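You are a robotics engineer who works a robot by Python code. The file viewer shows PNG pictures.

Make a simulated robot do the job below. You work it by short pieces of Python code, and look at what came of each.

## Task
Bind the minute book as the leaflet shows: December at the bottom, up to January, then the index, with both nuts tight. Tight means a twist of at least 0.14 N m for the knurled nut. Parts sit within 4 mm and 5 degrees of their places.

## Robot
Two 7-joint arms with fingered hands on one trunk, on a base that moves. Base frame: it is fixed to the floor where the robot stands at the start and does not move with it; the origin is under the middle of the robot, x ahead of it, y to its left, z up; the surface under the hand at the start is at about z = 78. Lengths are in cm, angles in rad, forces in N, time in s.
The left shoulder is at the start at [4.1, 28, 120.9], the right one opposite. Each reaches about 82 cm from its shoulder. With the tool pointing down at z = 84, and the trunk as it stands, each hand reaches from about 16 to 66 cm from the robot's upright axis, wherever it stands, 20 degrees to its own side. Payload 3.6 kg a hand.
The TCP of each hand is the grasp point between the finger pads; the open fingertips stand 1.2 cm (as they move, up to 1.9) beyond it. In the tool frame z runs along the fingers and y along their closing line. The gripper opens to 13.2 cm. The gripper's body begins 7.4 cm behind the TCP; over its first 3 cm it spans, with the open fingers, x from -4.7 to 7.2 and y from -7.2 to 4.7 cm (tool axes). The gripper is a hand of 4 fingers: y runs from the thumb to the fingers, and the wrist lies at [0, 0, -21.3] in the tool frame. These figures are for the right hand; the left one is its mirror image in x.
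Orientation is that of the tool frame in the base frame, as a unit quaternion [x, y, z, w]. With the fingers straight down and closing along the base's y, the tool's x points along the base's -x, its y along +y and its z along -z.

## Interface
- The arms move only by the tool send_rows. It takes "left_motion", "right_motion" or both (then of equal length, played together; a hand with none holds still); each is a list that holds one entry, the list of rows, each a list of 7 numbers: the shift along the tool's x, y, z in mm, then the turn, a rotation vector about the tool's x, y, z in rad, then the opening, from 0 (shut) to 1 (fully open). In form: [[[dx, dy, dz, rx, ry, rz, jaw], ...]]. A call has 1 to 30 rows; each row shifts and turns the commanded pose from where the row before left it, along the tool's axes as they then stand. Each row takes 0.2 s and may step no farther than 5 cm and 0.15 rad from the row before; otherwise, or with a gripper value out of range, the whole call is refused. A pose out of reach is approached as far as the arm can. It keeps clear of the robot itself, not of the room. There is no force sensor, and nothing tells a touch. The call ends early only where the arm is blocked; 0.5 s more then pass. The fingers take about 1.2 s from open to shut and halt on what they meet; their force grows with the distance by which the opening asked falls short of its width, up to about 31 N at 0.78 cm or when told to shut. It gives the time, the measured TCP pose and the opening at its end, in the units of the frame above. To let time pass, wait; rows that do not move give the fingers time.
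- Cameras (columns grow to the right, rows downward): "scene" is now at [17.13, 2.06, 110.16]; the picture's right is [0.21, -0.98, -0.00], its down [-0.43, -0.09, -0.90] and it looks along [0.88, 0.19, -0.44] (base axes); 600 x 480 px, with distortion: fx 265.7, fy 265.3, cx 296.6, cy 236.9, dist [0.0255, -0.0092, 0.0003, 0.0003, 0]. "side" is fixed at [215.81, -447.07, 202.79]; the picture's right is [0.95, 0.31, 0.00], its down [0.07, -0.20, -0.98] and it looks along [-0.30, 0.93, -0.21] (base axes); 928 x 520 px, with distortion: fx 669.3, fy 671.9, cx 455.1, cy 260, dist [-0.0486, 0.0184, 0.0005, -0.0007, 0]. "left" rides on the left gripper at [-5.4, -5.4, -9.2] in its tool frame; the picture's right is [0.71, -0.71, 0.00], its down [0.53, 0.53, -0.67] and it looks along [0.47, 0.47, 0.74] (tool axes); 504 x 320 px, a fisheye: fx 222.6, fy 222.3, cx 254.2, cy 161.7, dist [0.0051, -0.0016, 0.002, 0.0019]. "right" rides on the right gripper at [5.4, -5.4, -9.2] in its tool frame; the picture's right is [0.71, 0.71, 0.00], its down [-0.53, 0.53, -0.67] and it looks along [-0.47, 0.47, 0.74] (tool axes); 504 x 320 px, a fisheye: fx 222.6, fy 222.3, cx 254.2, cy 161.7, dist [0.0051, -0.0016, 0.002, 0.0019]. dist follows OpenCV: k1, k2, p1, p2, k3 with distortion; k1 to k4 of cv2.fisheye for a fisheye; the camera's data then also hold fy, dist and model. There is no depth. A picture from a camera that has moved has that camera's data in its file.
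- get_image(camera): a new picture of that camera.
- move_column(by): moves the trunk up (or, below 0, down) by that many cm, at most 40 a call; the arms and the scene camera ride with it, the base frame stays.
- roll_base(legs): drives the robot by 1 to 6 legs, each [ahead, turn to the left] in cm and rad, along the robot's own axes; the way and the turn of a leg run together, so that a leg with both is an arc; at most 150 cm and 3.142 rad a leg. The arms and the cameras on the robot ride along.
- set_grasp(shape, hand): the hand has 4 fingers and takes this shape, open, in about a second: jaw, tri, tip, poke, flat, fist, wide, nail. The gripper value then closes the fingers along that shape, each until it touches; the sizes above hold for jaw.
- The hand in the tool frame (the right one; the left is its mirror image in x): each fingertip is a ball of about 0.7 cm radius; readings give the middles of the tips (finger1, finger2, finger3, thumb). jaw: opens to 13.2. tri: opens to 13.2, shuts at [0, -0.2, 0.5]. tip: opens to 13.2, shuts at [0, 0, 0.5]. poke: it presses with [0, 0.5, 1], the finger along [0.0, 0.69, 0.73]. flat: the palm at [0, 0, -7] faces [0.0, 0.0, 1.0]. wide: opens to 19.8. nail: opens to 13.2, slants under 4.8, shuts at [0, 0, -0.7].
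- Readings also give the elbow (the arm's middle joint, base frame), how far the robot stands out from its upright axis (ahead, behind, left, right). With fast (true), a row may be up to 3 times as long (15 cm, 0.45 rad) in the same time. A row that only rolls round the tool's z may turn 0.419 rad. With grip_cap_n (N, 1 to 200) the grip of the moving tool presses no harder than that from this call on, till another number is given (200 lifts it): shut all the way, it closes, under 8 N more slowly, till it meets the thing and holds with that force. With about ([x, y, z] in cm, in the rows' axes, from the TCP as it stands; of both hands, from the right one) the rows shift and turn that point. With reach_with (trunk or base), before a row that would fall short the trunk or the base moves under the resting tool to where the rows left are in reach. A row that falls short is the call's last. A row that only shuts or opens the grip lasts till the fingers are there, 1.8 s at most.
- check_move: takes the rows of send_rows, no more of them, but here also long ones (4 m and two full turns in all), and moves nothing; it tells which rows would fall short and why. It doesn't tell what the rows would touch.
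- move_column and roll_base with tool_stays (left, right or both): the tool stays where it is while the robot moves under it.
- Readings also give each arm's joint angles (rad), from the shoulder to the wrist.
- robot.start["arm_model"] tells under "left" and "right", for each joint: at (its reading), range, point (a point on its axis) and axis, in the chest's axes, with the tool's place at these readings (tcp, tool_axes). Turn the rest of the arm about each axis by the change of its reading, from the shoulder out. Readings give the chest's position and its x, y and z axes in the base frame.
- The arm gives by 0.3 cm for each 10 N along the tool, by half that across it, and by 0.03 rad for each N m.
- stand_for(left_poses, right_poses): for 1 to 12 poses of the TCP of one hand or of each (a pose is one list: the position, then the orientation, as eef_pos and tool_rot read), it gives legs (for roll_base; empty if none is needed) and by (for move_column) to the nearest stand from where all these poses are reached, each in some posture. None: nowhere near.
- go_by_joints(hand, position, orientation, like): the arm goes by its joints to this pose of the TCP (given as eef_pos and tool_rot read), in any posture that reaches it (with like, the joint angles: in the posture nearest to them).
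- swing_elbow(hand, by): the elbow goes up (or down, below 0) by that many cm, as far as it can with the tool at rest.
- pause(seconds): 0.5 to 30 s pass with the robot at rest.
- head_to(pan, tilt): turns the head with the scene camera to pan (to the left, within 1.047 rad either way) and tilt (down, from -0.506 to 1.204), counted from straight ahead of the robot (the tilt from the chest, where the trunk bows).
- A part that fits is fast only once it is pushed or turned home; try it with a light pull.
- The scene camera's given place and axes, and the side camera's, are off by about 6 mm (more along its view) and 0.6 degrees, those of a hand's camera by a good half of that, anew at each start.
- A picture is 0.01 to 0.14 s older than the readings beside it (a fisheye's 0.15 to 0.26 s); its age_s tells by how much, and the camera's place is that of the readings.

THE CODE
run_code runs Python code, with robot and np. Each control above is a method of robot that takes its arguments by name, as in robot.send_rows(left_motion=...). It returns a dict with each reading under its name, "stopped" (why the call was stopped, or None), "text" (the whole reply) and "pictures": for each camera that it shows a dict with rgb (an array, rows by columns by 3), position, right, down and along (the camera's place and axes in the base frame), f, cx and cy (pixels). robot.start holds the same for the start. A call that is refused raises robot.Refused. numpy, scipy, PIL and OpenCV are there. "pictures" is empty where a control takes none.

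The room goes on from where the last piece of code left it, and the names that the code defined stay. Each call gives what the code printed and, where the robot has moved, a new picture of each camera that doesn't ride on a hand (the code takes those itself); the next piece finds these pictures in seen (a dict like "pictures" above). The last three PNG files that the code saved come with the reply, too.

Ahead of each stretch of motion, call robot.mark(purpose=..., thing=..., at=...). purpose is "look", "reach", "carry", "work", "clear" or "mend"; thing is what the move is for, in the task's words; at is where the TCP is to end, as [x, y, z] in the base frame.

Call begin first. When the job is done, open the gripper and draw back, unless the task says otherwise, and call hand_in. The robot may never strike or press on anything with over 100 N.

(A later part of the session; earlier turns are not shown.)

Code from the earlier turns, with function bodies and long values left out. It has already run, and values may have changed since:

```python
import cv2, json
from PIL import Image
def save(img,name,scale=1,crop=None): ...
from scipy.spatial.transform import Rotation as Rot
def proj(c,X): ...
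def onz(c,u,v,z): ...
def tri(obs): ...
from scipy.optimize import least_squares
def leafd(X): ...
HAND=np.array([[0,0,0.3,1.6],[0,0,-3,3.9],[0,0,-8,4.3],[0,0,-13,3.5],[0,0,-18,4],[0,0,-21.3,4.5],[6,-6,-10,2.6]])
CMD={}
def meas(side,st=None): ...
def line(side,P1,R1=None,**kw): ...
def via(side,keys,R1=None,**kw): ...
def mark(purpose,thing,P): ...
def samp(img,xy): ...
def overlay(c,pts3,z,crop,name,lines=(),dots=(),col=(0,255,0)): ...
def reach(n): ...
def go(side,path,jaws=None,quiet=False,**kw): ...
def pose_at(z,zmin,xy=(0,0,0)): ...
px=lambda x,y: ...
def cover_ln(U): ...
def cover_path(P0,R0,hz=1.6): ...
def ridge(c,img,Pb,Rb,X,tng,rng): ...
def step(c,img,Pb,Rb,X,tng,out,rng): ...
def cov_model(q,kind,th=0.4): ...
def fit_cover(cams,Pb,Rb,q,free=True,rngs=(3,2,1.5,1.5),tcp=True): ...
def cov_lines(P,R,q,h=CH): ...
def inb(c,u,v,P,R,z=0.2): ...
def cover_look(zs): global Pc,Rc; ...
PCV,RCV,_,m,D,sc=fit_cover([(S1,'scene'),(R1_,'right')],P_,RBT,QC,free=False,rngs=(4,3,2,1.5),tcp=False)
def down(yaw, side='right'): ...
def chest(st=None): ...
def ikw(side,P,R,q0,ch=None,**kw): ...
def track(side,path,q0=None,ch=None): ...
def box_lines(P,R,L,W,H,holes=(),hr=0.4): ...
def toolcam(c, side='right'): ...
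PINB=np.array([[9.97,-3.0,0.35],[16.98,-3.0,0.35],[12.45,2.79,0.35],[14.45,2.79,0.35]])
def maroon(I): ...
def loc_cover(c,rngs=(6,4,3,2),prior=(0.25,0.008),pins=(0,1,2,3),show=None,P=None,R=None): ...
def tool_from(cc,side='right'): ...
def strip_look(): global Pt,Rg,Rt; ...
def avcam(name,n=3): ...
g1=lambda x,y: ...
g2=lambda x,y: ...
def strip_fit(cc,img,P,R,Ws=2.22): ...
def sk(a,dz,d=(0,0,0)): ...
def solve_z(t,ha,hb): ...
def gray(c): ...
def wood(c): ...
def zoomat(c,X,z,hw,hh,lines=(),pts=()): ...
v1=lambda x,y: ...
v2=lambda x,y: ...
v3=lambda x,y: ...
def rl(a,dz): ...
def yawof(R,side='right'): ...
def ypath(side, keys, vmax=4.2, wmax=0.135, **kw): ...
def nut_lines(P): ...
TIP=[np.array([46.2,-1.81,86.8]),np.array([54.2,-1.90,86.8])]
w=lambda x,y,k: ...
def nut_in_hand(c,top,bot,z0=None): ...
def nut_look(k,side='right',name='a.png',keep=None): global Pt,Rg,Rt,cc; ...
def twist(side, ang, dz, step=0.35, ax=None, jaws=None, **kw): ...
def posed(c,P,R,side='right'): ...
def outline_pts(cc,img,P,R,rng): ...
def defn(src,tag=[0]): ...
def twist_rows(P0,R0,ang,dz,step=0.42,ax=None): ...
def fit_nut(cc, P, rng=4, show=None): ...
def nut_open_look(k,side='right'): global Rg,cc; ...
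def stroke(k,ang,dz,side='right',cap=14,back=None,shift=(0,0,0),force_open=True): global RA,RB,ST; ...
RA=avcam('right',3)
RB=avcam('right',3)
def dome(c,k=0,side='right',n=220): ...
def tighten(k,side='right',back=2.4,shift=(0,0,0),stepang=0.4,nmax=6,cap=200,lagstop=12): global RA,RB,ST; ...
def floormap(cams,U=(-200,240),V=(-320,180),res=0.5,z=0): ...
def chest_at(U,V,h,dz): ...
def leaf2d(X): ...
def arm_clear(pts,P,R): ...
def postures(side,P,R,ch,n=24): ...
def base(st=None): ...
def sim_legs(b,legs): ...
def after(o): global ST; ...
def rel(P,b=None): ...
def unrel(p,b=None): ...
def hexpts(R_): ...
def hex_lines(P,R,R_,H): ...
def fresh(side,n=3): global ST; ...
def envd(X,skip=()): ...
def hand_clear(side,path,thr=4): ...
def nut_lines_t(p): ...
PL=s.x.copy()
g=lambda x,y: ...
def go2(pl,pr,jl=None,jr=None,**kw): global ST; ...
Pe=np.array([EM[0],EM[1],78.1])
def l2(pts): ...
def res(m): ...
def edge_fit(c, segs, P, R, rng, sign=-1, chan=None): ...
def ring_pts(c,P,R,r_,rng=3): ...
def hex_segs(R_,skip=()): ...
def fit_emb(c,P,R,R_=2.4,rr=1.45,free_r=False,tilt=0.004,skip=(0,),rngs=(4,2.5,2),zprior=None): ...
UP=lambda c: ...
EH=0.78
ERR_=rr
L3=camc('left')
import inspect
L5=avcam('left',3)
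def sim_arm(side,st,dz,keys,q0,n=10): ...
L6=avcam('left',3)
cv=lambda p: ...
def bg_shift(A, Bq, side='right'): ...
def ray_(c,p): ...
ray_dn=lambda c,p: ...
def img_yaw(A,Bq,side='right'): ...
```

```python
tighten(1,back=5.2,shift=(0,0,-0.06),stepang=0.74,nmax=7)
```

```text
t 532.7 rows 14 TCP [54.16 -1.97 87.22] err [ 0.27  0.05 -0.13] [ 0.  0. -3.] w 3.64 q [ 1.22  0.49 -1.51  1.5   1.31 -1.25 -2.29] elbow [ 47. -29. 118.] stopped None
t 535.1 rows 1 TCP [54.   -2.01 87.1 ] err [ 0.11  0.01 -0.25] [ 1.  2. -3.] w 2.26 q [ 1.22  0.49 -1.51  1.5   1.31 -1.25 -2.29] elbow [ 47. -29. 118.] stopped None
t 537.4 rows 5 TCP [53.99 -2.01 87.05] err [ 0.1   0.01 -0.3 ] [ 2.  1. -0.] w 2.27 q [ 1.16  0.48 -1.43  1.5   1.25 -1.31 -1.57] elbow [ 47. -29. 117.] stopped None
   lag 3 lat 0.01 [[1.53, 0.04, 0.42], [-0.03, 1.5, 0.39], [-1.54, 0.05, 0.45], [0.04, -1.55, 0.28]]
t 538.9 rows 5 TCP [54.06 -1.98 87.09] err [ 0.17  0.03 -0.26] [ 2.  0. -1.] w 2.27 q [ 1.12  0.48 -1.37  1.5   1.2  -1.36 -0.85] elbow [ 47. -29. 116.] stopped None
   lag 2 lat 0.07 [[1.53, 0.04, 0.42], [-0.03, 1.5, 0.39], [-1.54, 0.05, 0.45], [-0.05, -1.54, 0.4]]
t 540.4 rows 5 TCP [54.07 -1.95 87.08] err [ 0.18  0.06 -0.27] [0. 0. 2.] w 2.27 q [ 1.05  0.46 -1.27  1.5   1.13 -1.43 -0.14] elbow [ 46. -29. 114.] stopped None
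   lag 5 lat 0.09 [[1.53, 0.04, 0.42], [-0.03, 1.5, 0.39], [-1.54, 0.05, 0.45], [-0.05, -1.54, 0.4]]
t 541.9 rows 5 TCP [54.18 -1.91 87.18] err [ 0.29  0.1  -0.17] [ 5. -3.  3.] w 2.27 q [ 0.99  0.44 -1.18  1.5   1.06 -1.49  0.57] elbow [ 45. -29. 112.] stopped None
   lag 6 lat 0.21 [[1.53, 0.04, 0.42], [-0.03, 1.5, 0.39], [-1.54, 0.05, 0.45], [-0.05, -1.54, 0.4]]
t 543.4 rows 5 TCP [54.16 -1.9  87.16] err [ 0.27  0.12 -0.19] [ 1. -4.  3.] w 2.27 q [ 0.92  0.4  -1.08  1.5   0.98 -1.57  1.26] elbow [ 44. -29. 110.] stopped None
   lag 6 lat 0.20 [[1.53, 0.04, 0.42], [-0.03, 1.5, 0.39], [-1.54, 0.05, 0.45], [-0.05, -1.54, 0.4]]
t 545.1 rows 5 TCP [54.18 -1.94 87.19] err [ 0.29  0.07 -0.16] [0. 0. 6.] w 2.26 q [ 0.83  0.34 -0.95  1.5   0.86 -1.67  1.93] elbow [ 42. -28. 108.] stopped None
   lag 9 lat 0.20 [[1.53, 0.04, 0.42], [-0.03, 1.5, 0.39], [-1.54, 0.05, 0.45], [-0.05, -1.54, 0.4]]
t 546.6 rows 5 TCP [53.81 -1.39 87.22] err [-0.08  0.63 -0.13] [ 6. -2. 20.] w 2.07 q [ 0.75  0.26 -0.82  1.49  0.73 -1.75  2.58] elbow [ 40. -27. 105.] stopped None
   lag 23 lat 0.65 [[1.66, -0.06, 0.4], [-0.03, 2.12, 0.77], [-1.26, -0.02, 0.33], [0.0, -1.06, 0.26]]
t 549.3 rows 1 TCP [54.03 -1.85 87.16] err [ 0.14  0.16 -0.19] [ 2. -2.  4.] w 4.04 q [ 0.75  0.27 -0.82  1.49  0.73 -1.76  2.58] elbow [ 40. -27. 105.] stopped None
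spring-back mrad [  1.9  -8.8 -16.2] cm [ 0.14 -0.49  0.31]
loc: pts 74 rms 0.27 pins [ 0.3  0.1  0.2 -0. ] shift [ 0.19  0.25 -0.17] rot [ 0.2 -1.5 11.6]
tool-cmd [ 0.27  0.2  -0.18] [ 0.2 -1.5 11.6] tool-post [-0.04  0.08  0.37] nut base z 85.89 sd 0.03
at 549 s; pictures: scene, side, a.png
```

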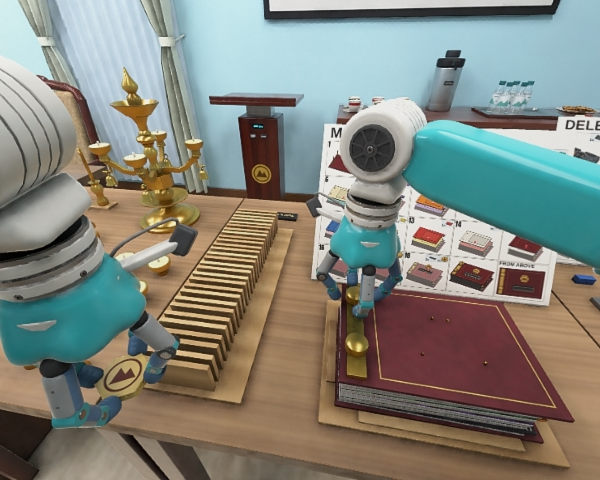

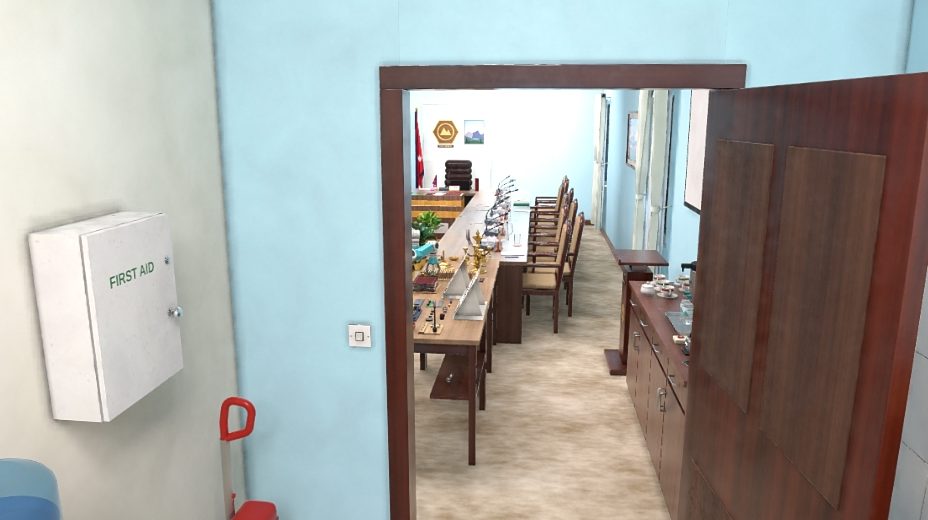

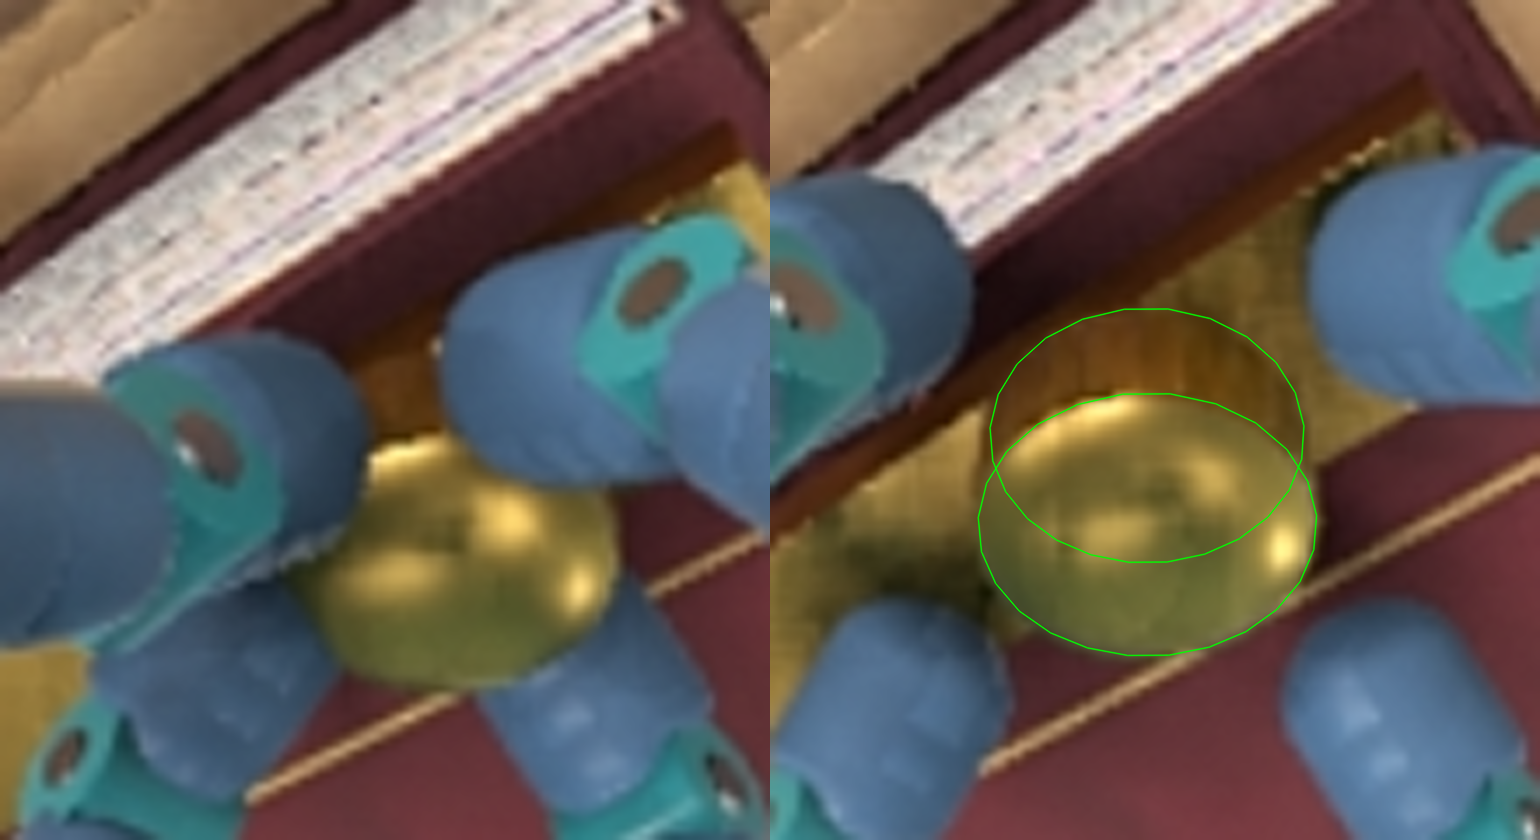

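```python
P0,R0=CMD['right']; y0=yawof(R0); print(y0)
Pn1=np.array([TIP[0][0]-0.27,TIP[0][1]-0.12,87.33])
pth=ypath('right',[(P0+[-0.1,0,2.2],0.45),((50,-1.9,90.2),1.3),(Pn1+[0,0,2.2],2.2),(Pn1,2.6)],vmax=2.2,wmax=0.28)
for p,r_ in pth: print(p.round(2),round(yawof(r_),2))
mark('reach','first knurled nut',Pn1)
go('right',pth,jaws=0.3,fast=True); ST=dict(robot.pause(seconds=0.5))
b_,zb=nut_open_look(0); Image.fromarray(b_).save('b.png')
```

```text
0.9031853071795855
[53.88 -2.01 88.03] 1.01
[53.84 -2.01 89.11] 1.21
[53.64 -2.01 89.7 ] 1.46
[52.65 -1.97 89.98] 1.72
[51.27 -1.92 90.14] 1.96
[49.97 -1.9  90.2 ] 2.21
[48.64 -1.91 90.15] 2.46
[47.23 -1.92 89.99] 2.7
[46.15 -1.93 89.74] 2.95
[45.93 -1.93 89.21] -3.07
[45.93 -1.93 88.06] -2.88
[45.93 -1.93 87.33] -2.78
t 552.2 rows 12 TCP [46.09 -1.83 87.13] err [ 0.16  0.1  -0.2 ] [ 1. -3.  1.] w 4.04 q [ 0.97  0.48 -1.3   1.79  1.04 -1.52  0.46] elbow [ 44. -31. 112.] stopped None
loc: pts 121 rms 0.19 pins [ 0.3 -0.2  0.3 -0.5  0.2 -0.3] shift [ 0.22 -0.22 -0.02] rot [10.2  7.7  8.6]
tool-cmd [ 0.12 -0.06 -0.05] [10.2  7.7  8.6] tool-post [-0.15 -0.18  0.48] nut base z 85.98 sd 0.05
at 553 s; pictures: scene, side, b.png
```

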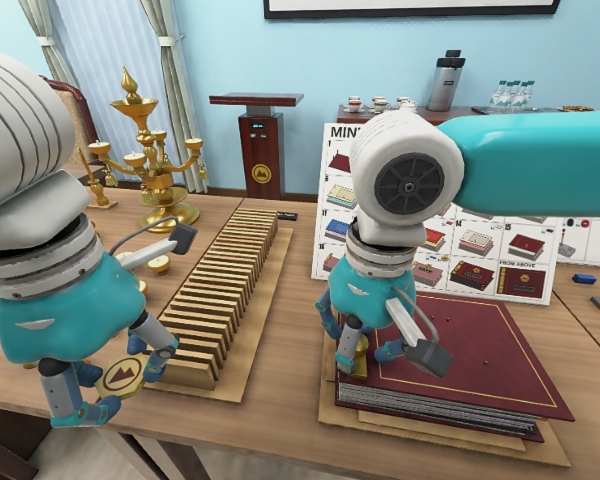

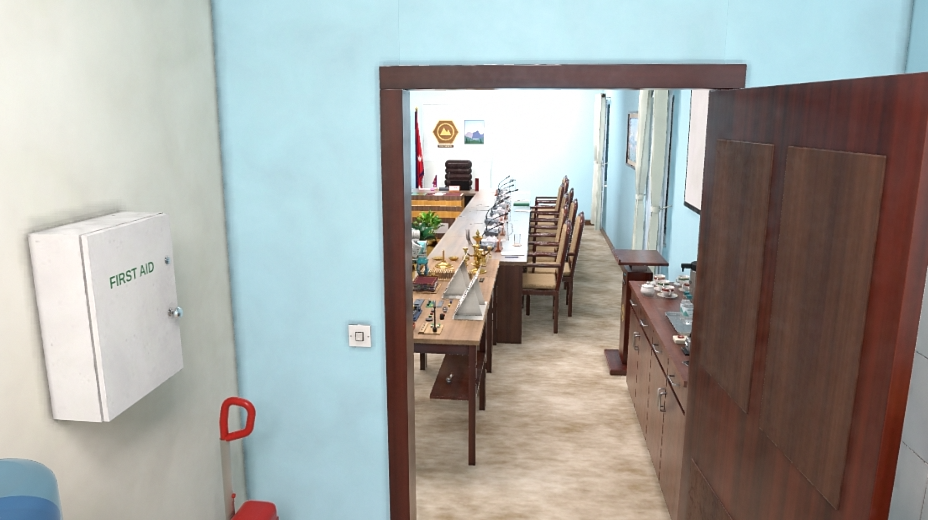

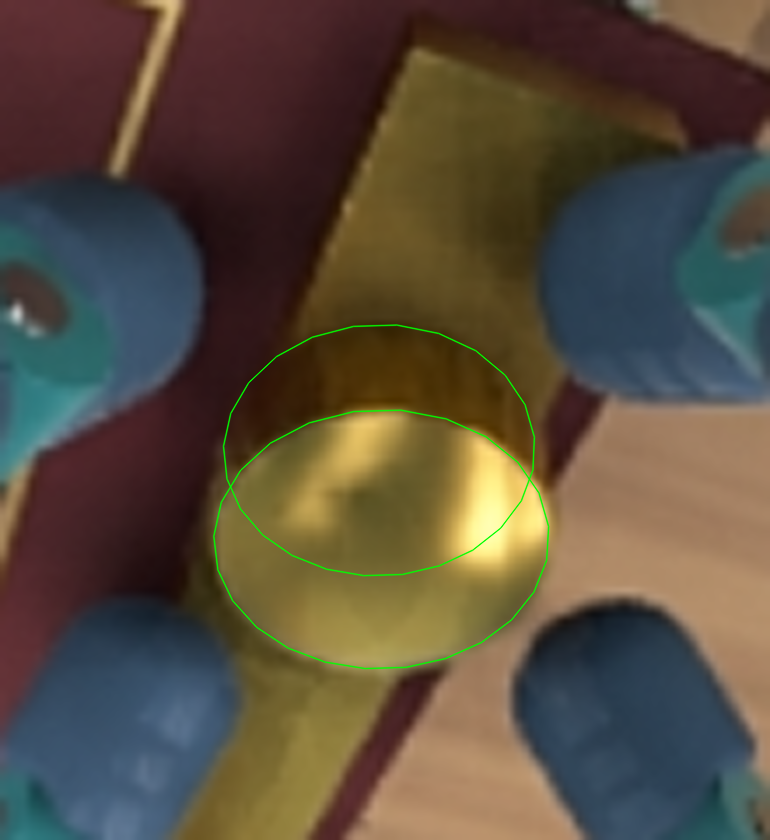

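```python
mark('work','first knurled nut',CMD['right'][0])
P0,R0=CMD['right']
go('right',[(P0+[0.12,0.14,-0.04],R0)],jaws=0.3,quiet=True)
tighten(0,back=0,stepang=0.3,nmax=4,lagstop=10)
```

```text
t 554.8 rows 1 TCP [46.2  -1.68 87.08] err [ 0.15  0.11 -0.21] [3. 1. 1.] w 2.04 q [ 0.97  0.47 -1.3   1.78  1.04 -1.52  0.46] elbow [ 45. -30. 112.] stopped None
t 555.9 rows 3 TCP [46.17 -1.4  87.11] err [ 0.12  0.39 -0.18] [ 0. -4. 14.] w 2.13 q [ 0.94  0.45 -1.26  1.77  1.01 -1.55  0.72] elbow [ 44. -30. 111.] stopped None
   lag 13 lat 0.28 [[1.29, 0.07, 0.43], [-0.03, 1.19, 0.4], [-1.66, -0.04, 0.55], [-0.04, -1.79, 0.43]]
t 557.9 rows 1 TCP [46.12 -1.75 87.16] err [ 0.07  0.04 -0.13] [-3. -1. -0.] w 3.91 q [ 0.94  0.46 -1.26  1.78  1.01 -1.55  0.74] elbow [ 44. -30. 111.] stopped None
spring-back mrad [ -1.2   2.6 -16.1] cm [ 0.01 -0.36  0.16]
loc: pts 153 rms 0.24 pins [ 0.1 -0.3 -0.  -0.3] shift [ 0.11 -0.07 -0.02] rot [5.2 1.9 6.6]
tool-cmd [ 0.09  0.03 -0.03] [5.2 1.9 6.6] tool-post [-0.06  0.05  0.46] nut base z 85.94 sd 0.03
at 558 s; pictures: scene, side, a.png
```

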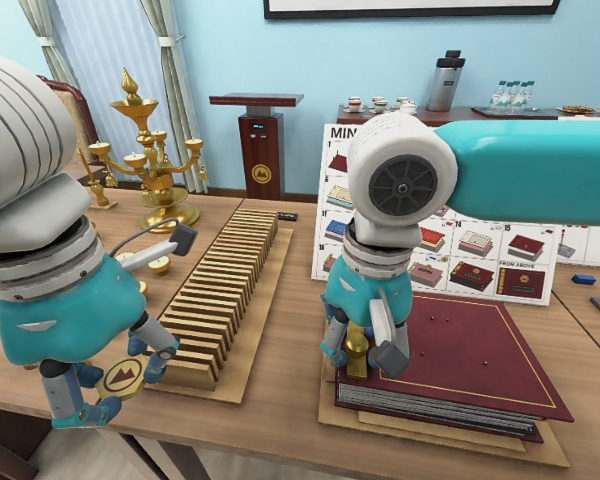

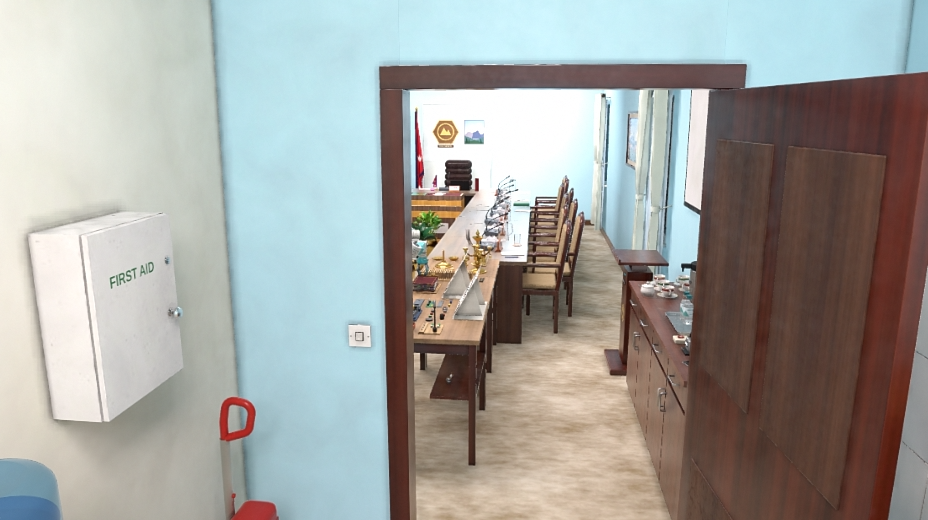

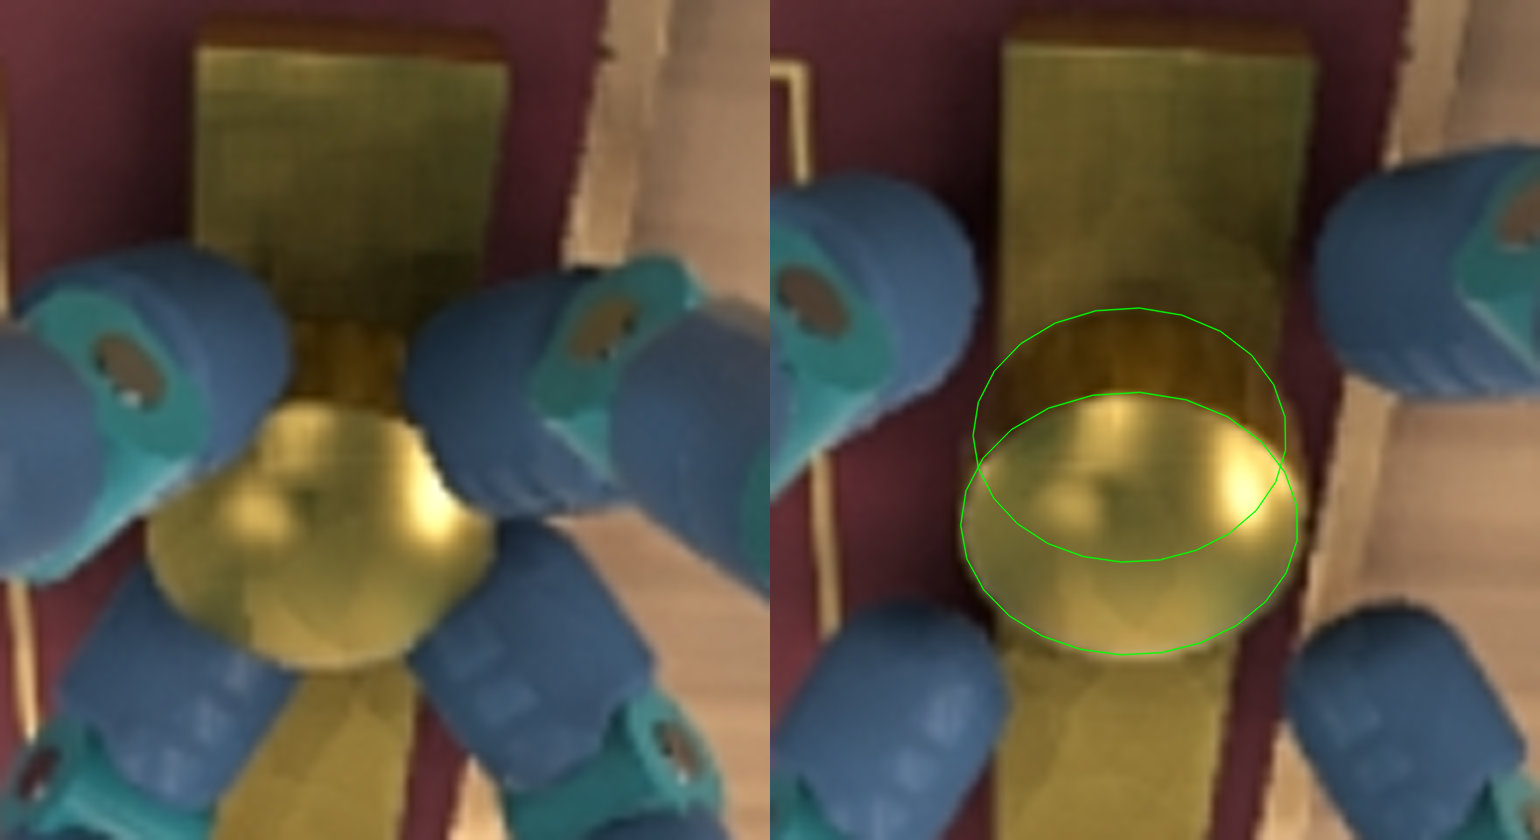

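```python
P0,R0=CMD['right']; Pc=unrel([29,-17,93])
pth=via('right',[(P0+[-0.3,-0.1,2.6],0.25),(Pc,1)])
print([p.round(1) for p,_ in pth], track('right',pth)[-1][0].round(2), track('right',pth)[-1][2][3].round(0))
mark('clear','first knurled nut',Pc)
go('right',pth,jaws=0.3); ST=dict(robot.pause(seconds=0.5))
S7=avcam('scene',3)
save(S7['rgb'],'a.png',4,(60,50,330,260))
```

```text
[array([45.9, -1.8, 89.2]), array([44.7, -3.7, 91.6]), array([43.1, -7.5, 92.6]), array([ 41.8, -10.7,  93. ]), array([ 41. , -12.5,  93. ])] [ 0.85  0.81 -1.18  2.27  1.08 -1.64  0.84] [ 42. -41. 114.]
t 559.4 rows 5 TCP [ 41.15 -12.48  92.86] err [ 0.11 -0.01 -0.14] [ 1. -3. -2.] w 3.91 q [ 0.84  0.82 -1.17  2.27  1.07 -1.64  0.84] elbow [ 42. -42. 113.] stopped None
at 560 s; pictures: scene, side, a.png
```

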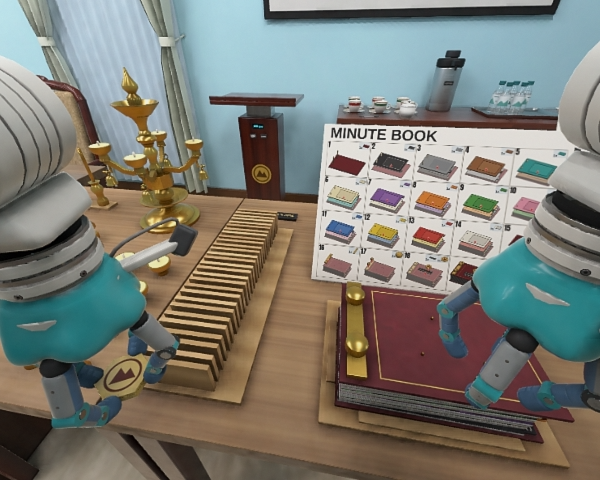

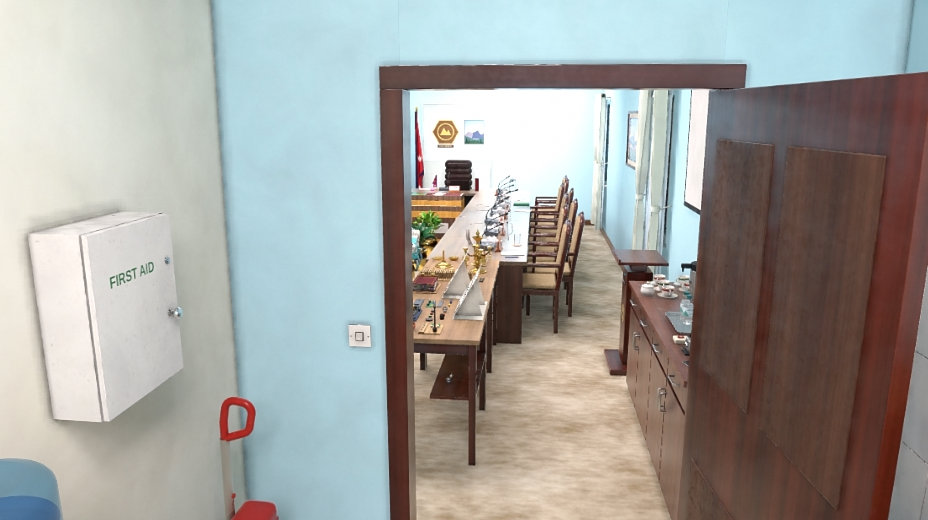

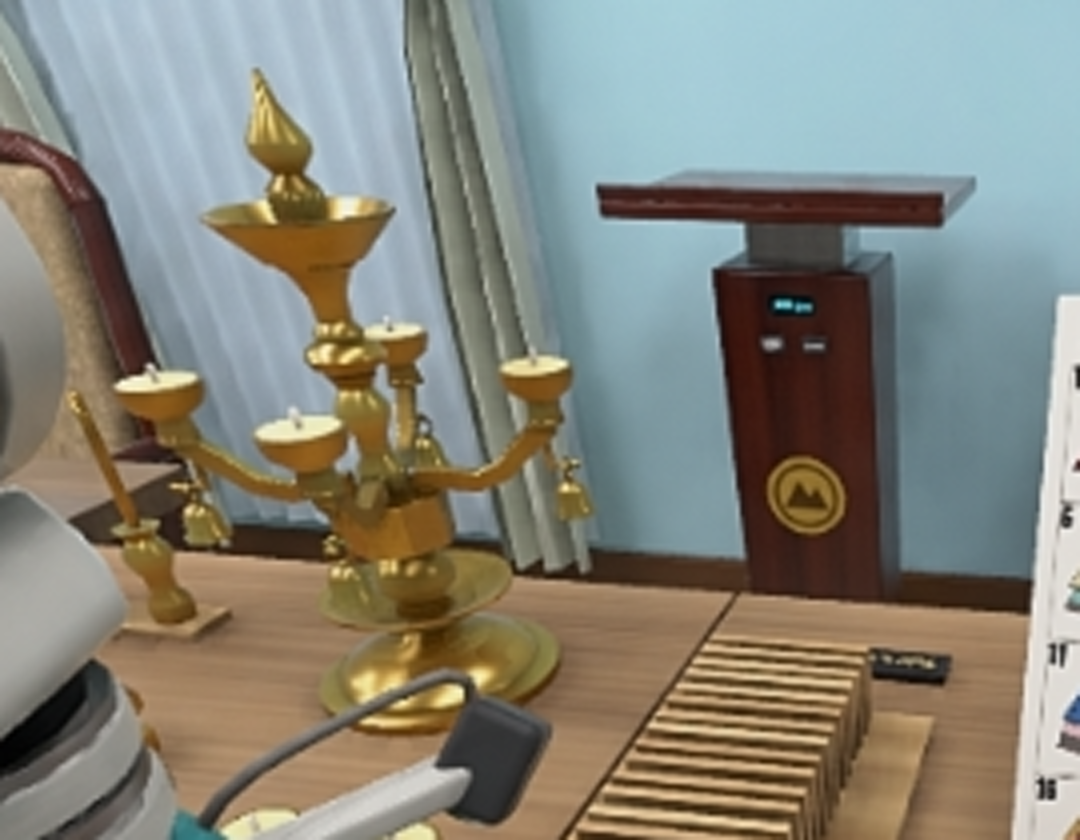

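```python
zz=lambda x,y:(60+x/4,50+y/4)
LB=onz(S7,*zz(441,672),78.8); print('lamp base',LB.round(1))
def onaxis(p):
    zs=np.linspace(80,125,200); d=[np.linalg.norm(proj(S7,[LB[0],LB[1],z])[0]-p) for z in zs]; return zs[np.argmin(d)].round(1),min(d).round(1)
print('top',onaxis(zz(256,68)),'dish',onaxis(zz(300,212)),'cups',onaxis(zz(348,385)))
zc=onaxis(zz(348,385))[0]
for p in((535,372),(300,432),(160,385),(392,332)): print(onz(S7,*zz(*p),zc).round(1))
print('plate',onz(S7,*zz(950,655),78.9).round(2),onz(S7,*zz(947,672),78.9).round(2),PL)
print('leaflet',[np.round(tri([S7],[[0,0]])) if False else None]); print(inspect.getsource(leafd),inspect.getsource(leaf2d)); print(HAND)
```

```text
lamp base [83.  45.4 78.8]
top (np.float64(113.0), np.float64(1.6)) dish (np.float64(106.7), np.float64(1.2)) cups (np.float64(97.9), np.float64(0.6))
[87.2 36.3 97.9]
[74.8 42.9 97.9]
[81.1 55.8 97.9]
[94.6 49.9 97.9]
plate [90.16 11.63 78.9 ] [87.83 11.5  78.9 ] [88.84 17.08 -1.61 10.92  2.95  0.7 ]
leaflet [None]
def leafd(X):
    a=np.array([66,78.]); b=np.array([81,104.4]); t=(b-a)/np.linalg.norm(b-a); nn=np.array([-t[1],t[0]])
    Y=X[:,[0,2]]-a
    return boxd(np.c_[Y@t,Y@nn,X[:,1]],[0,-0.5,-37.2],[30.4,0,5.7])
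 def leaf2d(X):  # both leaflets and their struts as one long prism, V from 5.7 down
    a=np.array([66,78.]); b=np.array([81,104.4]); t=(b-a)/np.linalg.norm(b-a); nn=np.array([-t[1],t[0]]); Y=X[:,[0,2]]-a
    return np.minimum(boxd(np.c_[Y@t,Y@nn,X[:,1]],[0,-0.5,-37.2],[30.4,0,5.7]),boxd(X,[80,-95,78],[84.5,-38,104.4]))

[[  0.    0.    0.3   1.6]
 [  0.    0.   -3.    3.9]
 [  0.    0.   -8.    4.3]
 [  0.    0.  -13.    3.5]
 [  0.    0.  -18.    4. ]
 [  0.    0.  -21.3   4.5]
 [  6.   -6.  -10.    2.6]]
at 560 s; pictures: none, as the robot has not moved
```

```python
legs=[[5.8,-0.77]]; print(sim_legs(base(),legs))
mark('carry','emblem',[52.8,-13.5,86.2])
after(robot.roll_base(legs=legs))
ST=dict(robot.head_to(pan=0.3,tilt=0.72))
L7=avcam('left',3); cc=loc_cover(L7,show='a.png'); Pt,Rt=tool_from(cc,'left'); print(meas('left')[0],Pt-meas('left')[0],(Rot.from_matrix(Rt@meas('left')[1].T).as_rotvec()*1000).round(1),yawof(meas('left')[1],'left'))
```

```text
[(np.float64(15.4), np.float64(-1.2), np.float64(-0.623))]
t 563.0 base [17.01  1.32 -0.63] stopped None out [38.1, 25.9, 50.9, 52.2]
loc: pts 72 rms 0.11 pins [-0.2 -0.5] shift [-0.1 -0.  -0.1] rot [4.4 2.4 8.1]
[50.46 -3.22 90.93] [ 0.04 -0.09 -0.11] [ 5.   1.1 10.3] -1.3637168727541993
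at 564 s; pictures: scene, side, a.png
```

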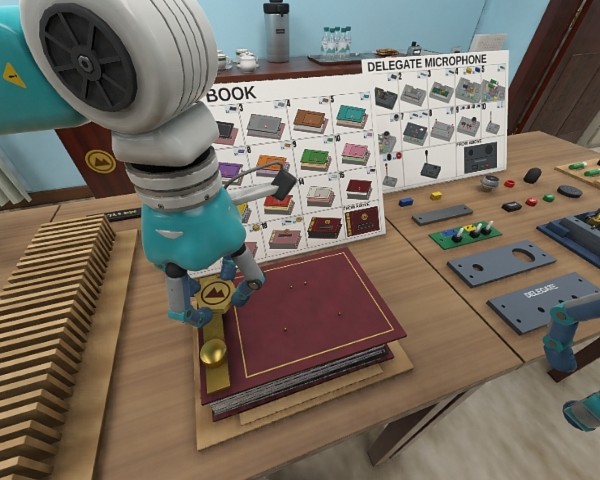

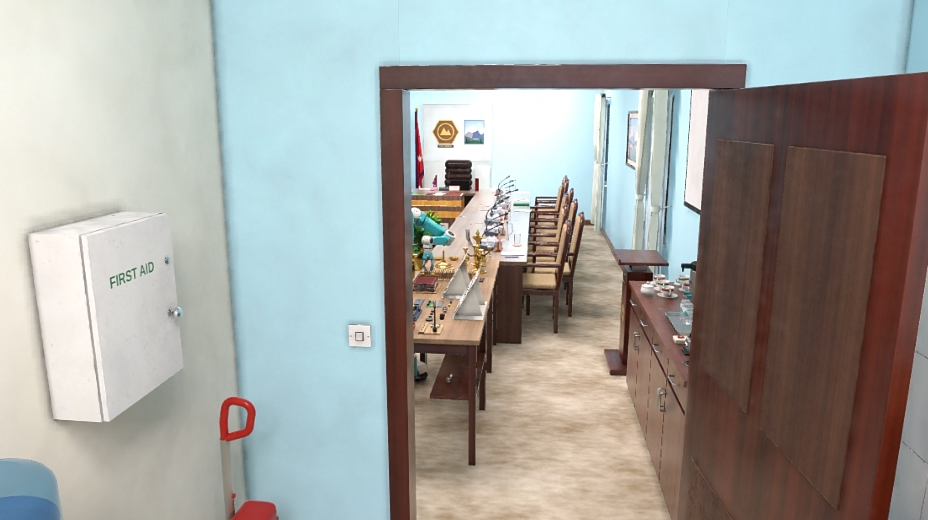

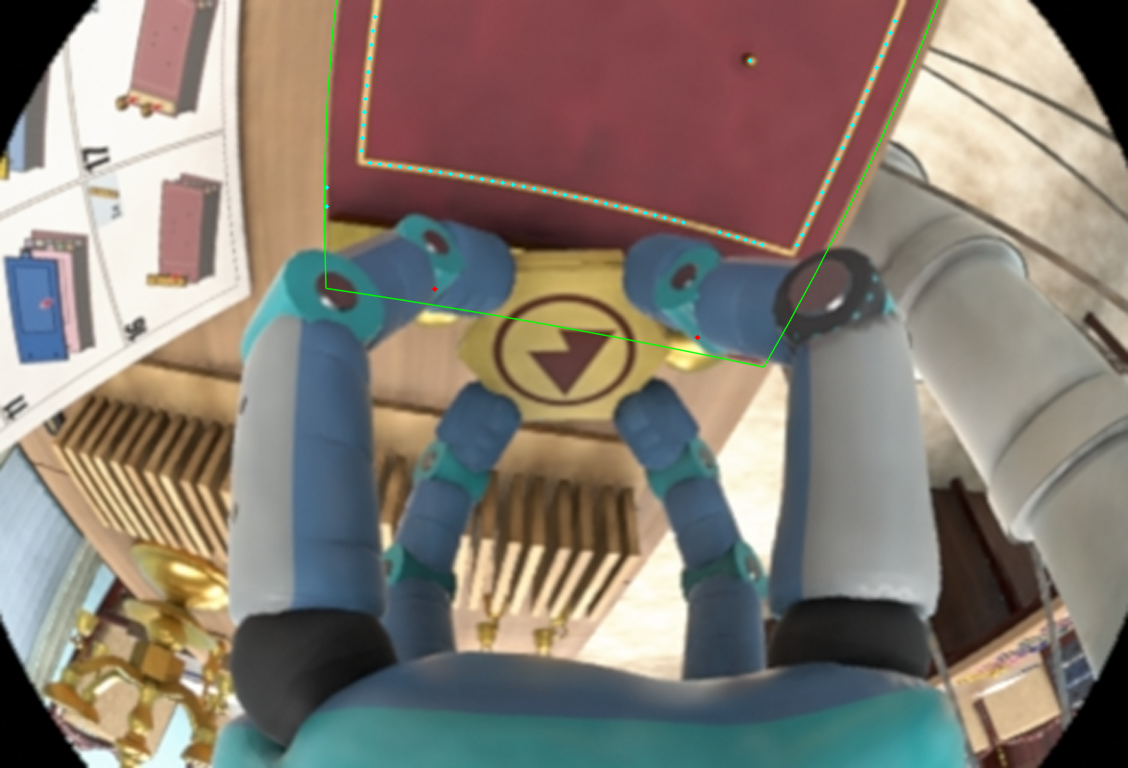

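```python
t3=toolcam(L3,'left')
def to_emb(p): 
    X=onz(t3,p[0],p[1],Pi[2]); return Ri.T@(X-Pi)
LOGO=np.array([to_emb((190+(x+.5)/6-.5,90+(y+.5)/6-.5)) for x,y in [(523,287),(398,448),(305,338),(410,336),(381,282)]]); LOGO[:,2]=0; print(LOGO.round(2))
def logo_pts(c,P,R,rng=2.5):
    img=c['rgb'].astype(float); D=[]
    for i in range(5):
        A_,B_=LOGO[i],LOGO[(i+1)%5]; L_=np.linalg.norm(B_-A_)
        for s_ in np.arange(0.22,L_-0.2,0.1):
            X=A_+(B_-A_)*s_/L_; p=proj(c,P+R@X)[0]; tt=proj(c,P+R@(X+0.05*(B_-A_)/L_))[0]-p; tt/=np.linalg.norm(tt); n=np.array([-tt[1],tt[0]])
            s=np.arange(-rng,rng+.01,.125); g=samp(img,p+s[:,None]*n)[:,1]
            if abs(g[0]-g[-1])<40: continue
            d=np.abs(np.diff(g)); d=np.maximum(d-0.3*d.max(),0); D.append((X,p+n*(d@(s[1:]+s[:-1])/2)/d.sum(),n))
    return D
def fit_emb2(c,P,R,tilt=1.0,rngs=(3,2.5,2)):
    for rng in rngs:
        D=logo_pts(c,P,R,rng)+ring_pts(c,P,R,ERR_,rng); X,pp,nn=[np.array([d[k] for d in D]) for k in range(3)]
        def res(x):
            R2=R@Rot.from_rotvec(x[3:6]).as_matrix(); e=((proj(c,P+x[:3]+X@R2.T)-pp)*nn).sum(1); return np.r_[np.sign(e)*0.3*np.sqrt(np.log1p((e/0.3)**2)),np.cross(R2[:,2],[0,0,1])*0.3/tilt]
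        s=least_squares(res,np.zeros(6)); P=P+s.x[:3]; R=R@Rot.from_rotvec(s.x[3:6]).as_matrix()
    print('emb2',len(D),'rms %.2f'%s.fun[:len(D)].std(),P.round(3)); return P,R
# refine the logo's corners on the picture whose pose is known
D=logo_pts(t3,Pi,Ri); Xs=np.array([d[0] for d in D]); Y=np.array([to_emb(d[1]) for d in D]); ln=[]
for i in range(5):
    A_,B_=LOGO[i],LOGO[(i+1)%5]; u=(B_-A_)/np.linalg.norm(B_-A_); m=np.linalg.norm(np.cross(Xs-A_,u),axis=1)<1e-6; q=Y[m,:2]
    if i in(0,1,4): u2=np.linalg.svd(q-q.mean(0))[2][0]
    else: u2=u[:2]
    ln.append((q.mean(0),u2))
for i in range(5):
    (a0,u0),(a1,u1)=ln[i-1],ln[i]; t=np.linalg.solve(np.c_[u0,-u1],a1-a0); LOGO[i,:2]=a0+t[0]*u0
print(LOGO.round(2), 'base direction',np.degrees(np.arctan2(*(LOGO[1]-LOGO[0])[1::-1])).round(1))
for c in (L3,L5,L6,L7):
    P_,R_2=fit_emb2(toolcam(c,'left'),Pi,Ri); print((Rot.from_matrix(R_2@Ri.T).as_rotvec()*1000).round())
```

```text
[[ 1.08 -0.62  0.  ]
 [-1.07 -0.62  0.  ]
 [-0.32  0.74  0.  ]
 [ 0.15 -0.05  0.  ]
 [ 0.53  0.46  0.  ]]
[[ 1.09 -0.61  0.  ]
 [-1.07 -0.63  0.  ]
 [-0.32  0.74  0.  ]
 [ 0.15 -0.05  0.  ]
 [ 0.52  0.45  0.  ]] base direction -179.7
emb2 93 rms 0.04 [0.05 0.19 0.25]
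[-1. -1. -0.]
emb2 93 rms 0.04 [0.05 0.18 0.25]
[-1. -2.  1.]
emb2 92 rms 0.03 [-0.02  0.18  0.19]
[-6.  1.  4.]
emb2 93 rms 0.04 [-0.01  0.19  0.18]
[-7. -4.  2.]
at 564 s; pictures: none, as the robot has not moved
```

```python
EI=(P_,R_2)
ET=(PCV+RCV@np.array([13.45,2.79,0.2+EH]),RCV); print(ET[0])
def tool_for(Tg,I,h): 
    R=Tg[1]@I[1].T; return Tg[0]+[0,0,h]-R@I[0],R
Ph,Rh=tool_for(ET,EI,0.85); Rh=Rot.from_rotvec([-0.004,-0.001,-0.007]).as_matrix()@Rh
print(Ph,yawof(Rh,'left'),Rh.round(3))
P0=CMD['left'][0]
pth=via('left',[((P0+Ph)/2*[1,1,0]+[0,-1,90.2],0.6),(Ph,1)],Rh,vmax=3.2)
print([p.round(1) for p,_ in pth],hand_clear('left',pth,3),track('left',pth)[-1][0].round(2))
mark('carry','emblem',tool_for(ET,EI,0)[0])
go('left',pth)
def emb_look(name='a.png'):
    global Lg,cc,Pt,Rt,EI,Pe,Re,ST
    ST=dict(robot.pause(seconds=0.5)); Lg=avcam('left',3); cc=loc_cover(posed(Lg,*CMD['left'],'left'),pins=(0,1)); Pt,Rt=tool_from(cc,'left')
    EI=fit_emb2(toolcam(Lg,'left'),*EI); Pe,Re=Pt+Rt@EI[0],Rt@EI[1]
    print('tool-cmd',(Pt-CMD['left'][0]).round(2),'emblem - place',(Pe-ET[0]).round(3),'mrad',(Rot.from_matrix(Re@ET[1].T).as_rotvec()*1000).round(1),ST['left_fingertips'])
    S=avcam('scene',3); hx=lambda P,R:P+np.vstack([hexpts(2.4),hexpts(2.4)[:1]])@R.T
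    a=overlay(cc,[PCV+RCV@p for p in PINB],3,(90,20,420,260),None); b_=zoomat(S,ET[0],9,50,40)
    Image.fromarray(np.hstack([a,b_])).save(name); return S
S8=emb_look()
```

```text
[ 52.83 -13.47  85.86]
[ 52.76 -13.65  86.89] -1.0683222054523016 [[-0.96  0.28 -0.01]
 [ 0.28  0.96 -0.  ]
 [ 0.01 -0.   -1.  ]]
[array([50.6, -4.4, 90.9]), array([51. , -6.4, 90.7]), array([51.5, -9. , 90.3]), array([ 52.1, -11.3,  89.2]), array([ 52.5, -12.8,  87.8]), array([ 52.8, -13.6,  86.9])] {'h_stack': 0.9, 'h_nuts': 2.7} [ 0.8   0.44 -1.08  1.72 -2.22  1.64  0.03]
t 565.9 rows 6 TCP [ 52.6  -13.69  86.95] err [-0.16 -0.05  0.06] [ 0.  0. -1.] w 4.03 q [ 0.82  0.44 -1.08  1.72 -2.22  1.64  0.04] elbow [ 60.  14. 108.] stopped None
loc: pts 110 rms 0.28 pins [] shift [ 0.19 -0.03 -0.05] rot [-3.3  4.2  9.2]
emb2 93 rms 0.03 [-0.02  0.19  0.19]
tool-cmd [ 0.1  -0.09 -0.05] emblem - place [ 0.1  -0.09  0.79] mrad [-7.   4.5  2.1] [[-2.37, -0.08, 0.43], [0.03, 2.62, 0.39], [2.51, -0.01, 0.39], [0.03, -2.4, 0.35]]
at 566 s; pictures: scene, side, a.png
```

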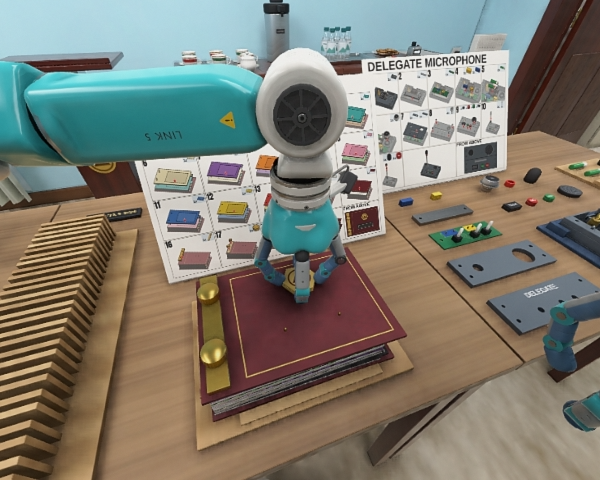

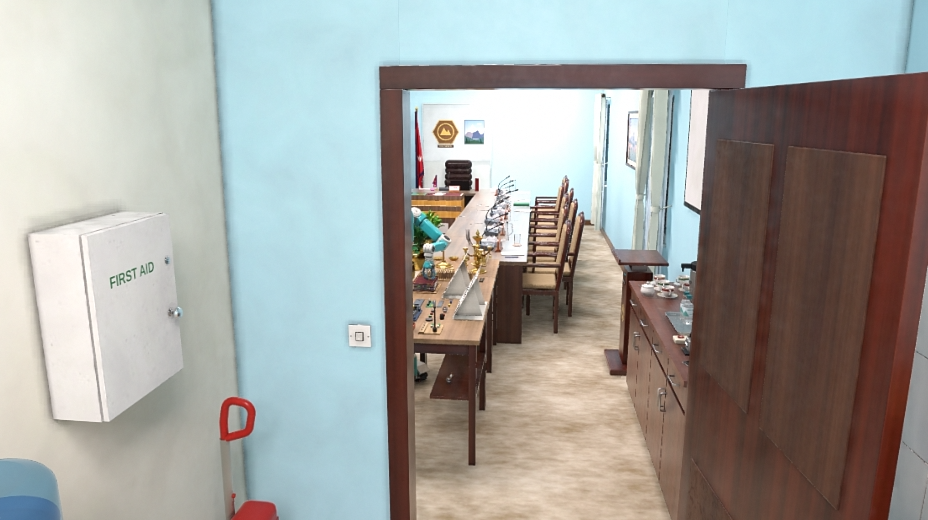

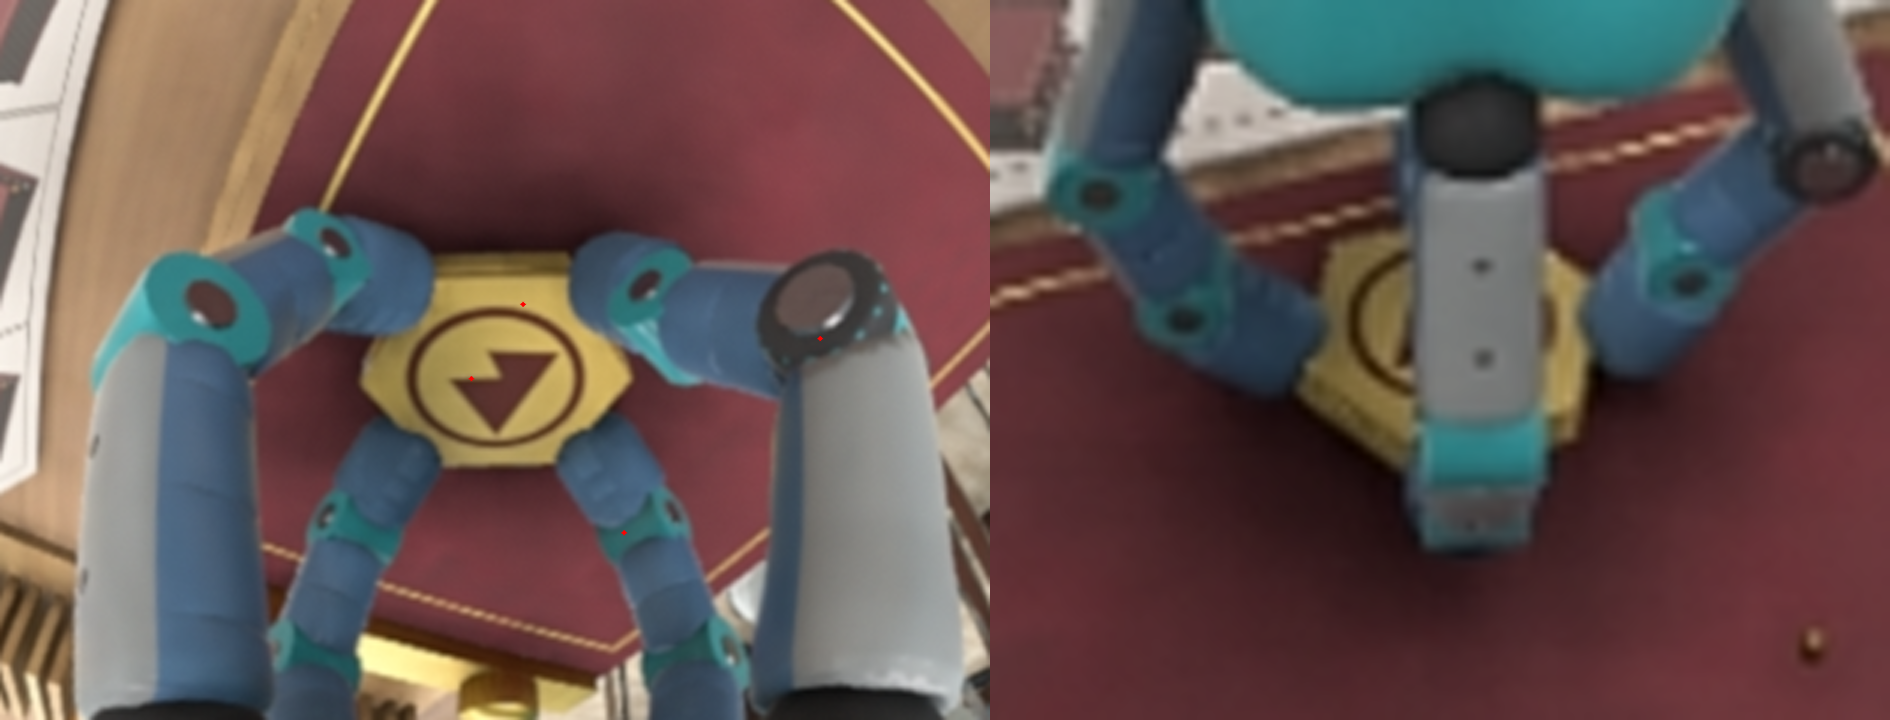

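```python
def emb_corr(h,g=1.0,vmax=0.4):
    P0,R0=CMD['left']; dR=Rot.from_rotvec(-g*Rot.from_matrix(Re@ET[1].T).as_rotvec()).as_matrix()
    d=(ET[0]-Pe)*[g,g,1]+[0,0,h]; go('left',line('left',P0+d,dR@R0,vmax=vmax))
emb_corr(0.42)
S8=emb_look()
```

```text
t 567.7 rows 3 TCP [ 52.76 -13.62  86.59] err [ 0.09 -0.07  0.07] [1. 3. 3.] w 4.03 q [ 0.81  0.44 -1.09  1.71 -2.22  1.64  0.04] elbow [ 60.  14. 108.] stopped None
loc: pts 113 rms 0.29 pins [] shift [ 0.3  -0.13 -0.18] rot [ 5.4  5.5 11.9]
emb2 93 rms 0.03 [-0.02  0.19  0.19]
tool-cmd [ 0.18 -0.13 -0.12] emblem - place [ 0.08 -0.03  0.35] mrad [8.8 1.3 2.9] [[-2.37, -0.08, 0.43], [0.03, 2.62, 0.39], [2.51, -0.01, 0.39], [0.03, -2.4, 0.35]]
at 568 s; pictures: scene, side, a.png
```

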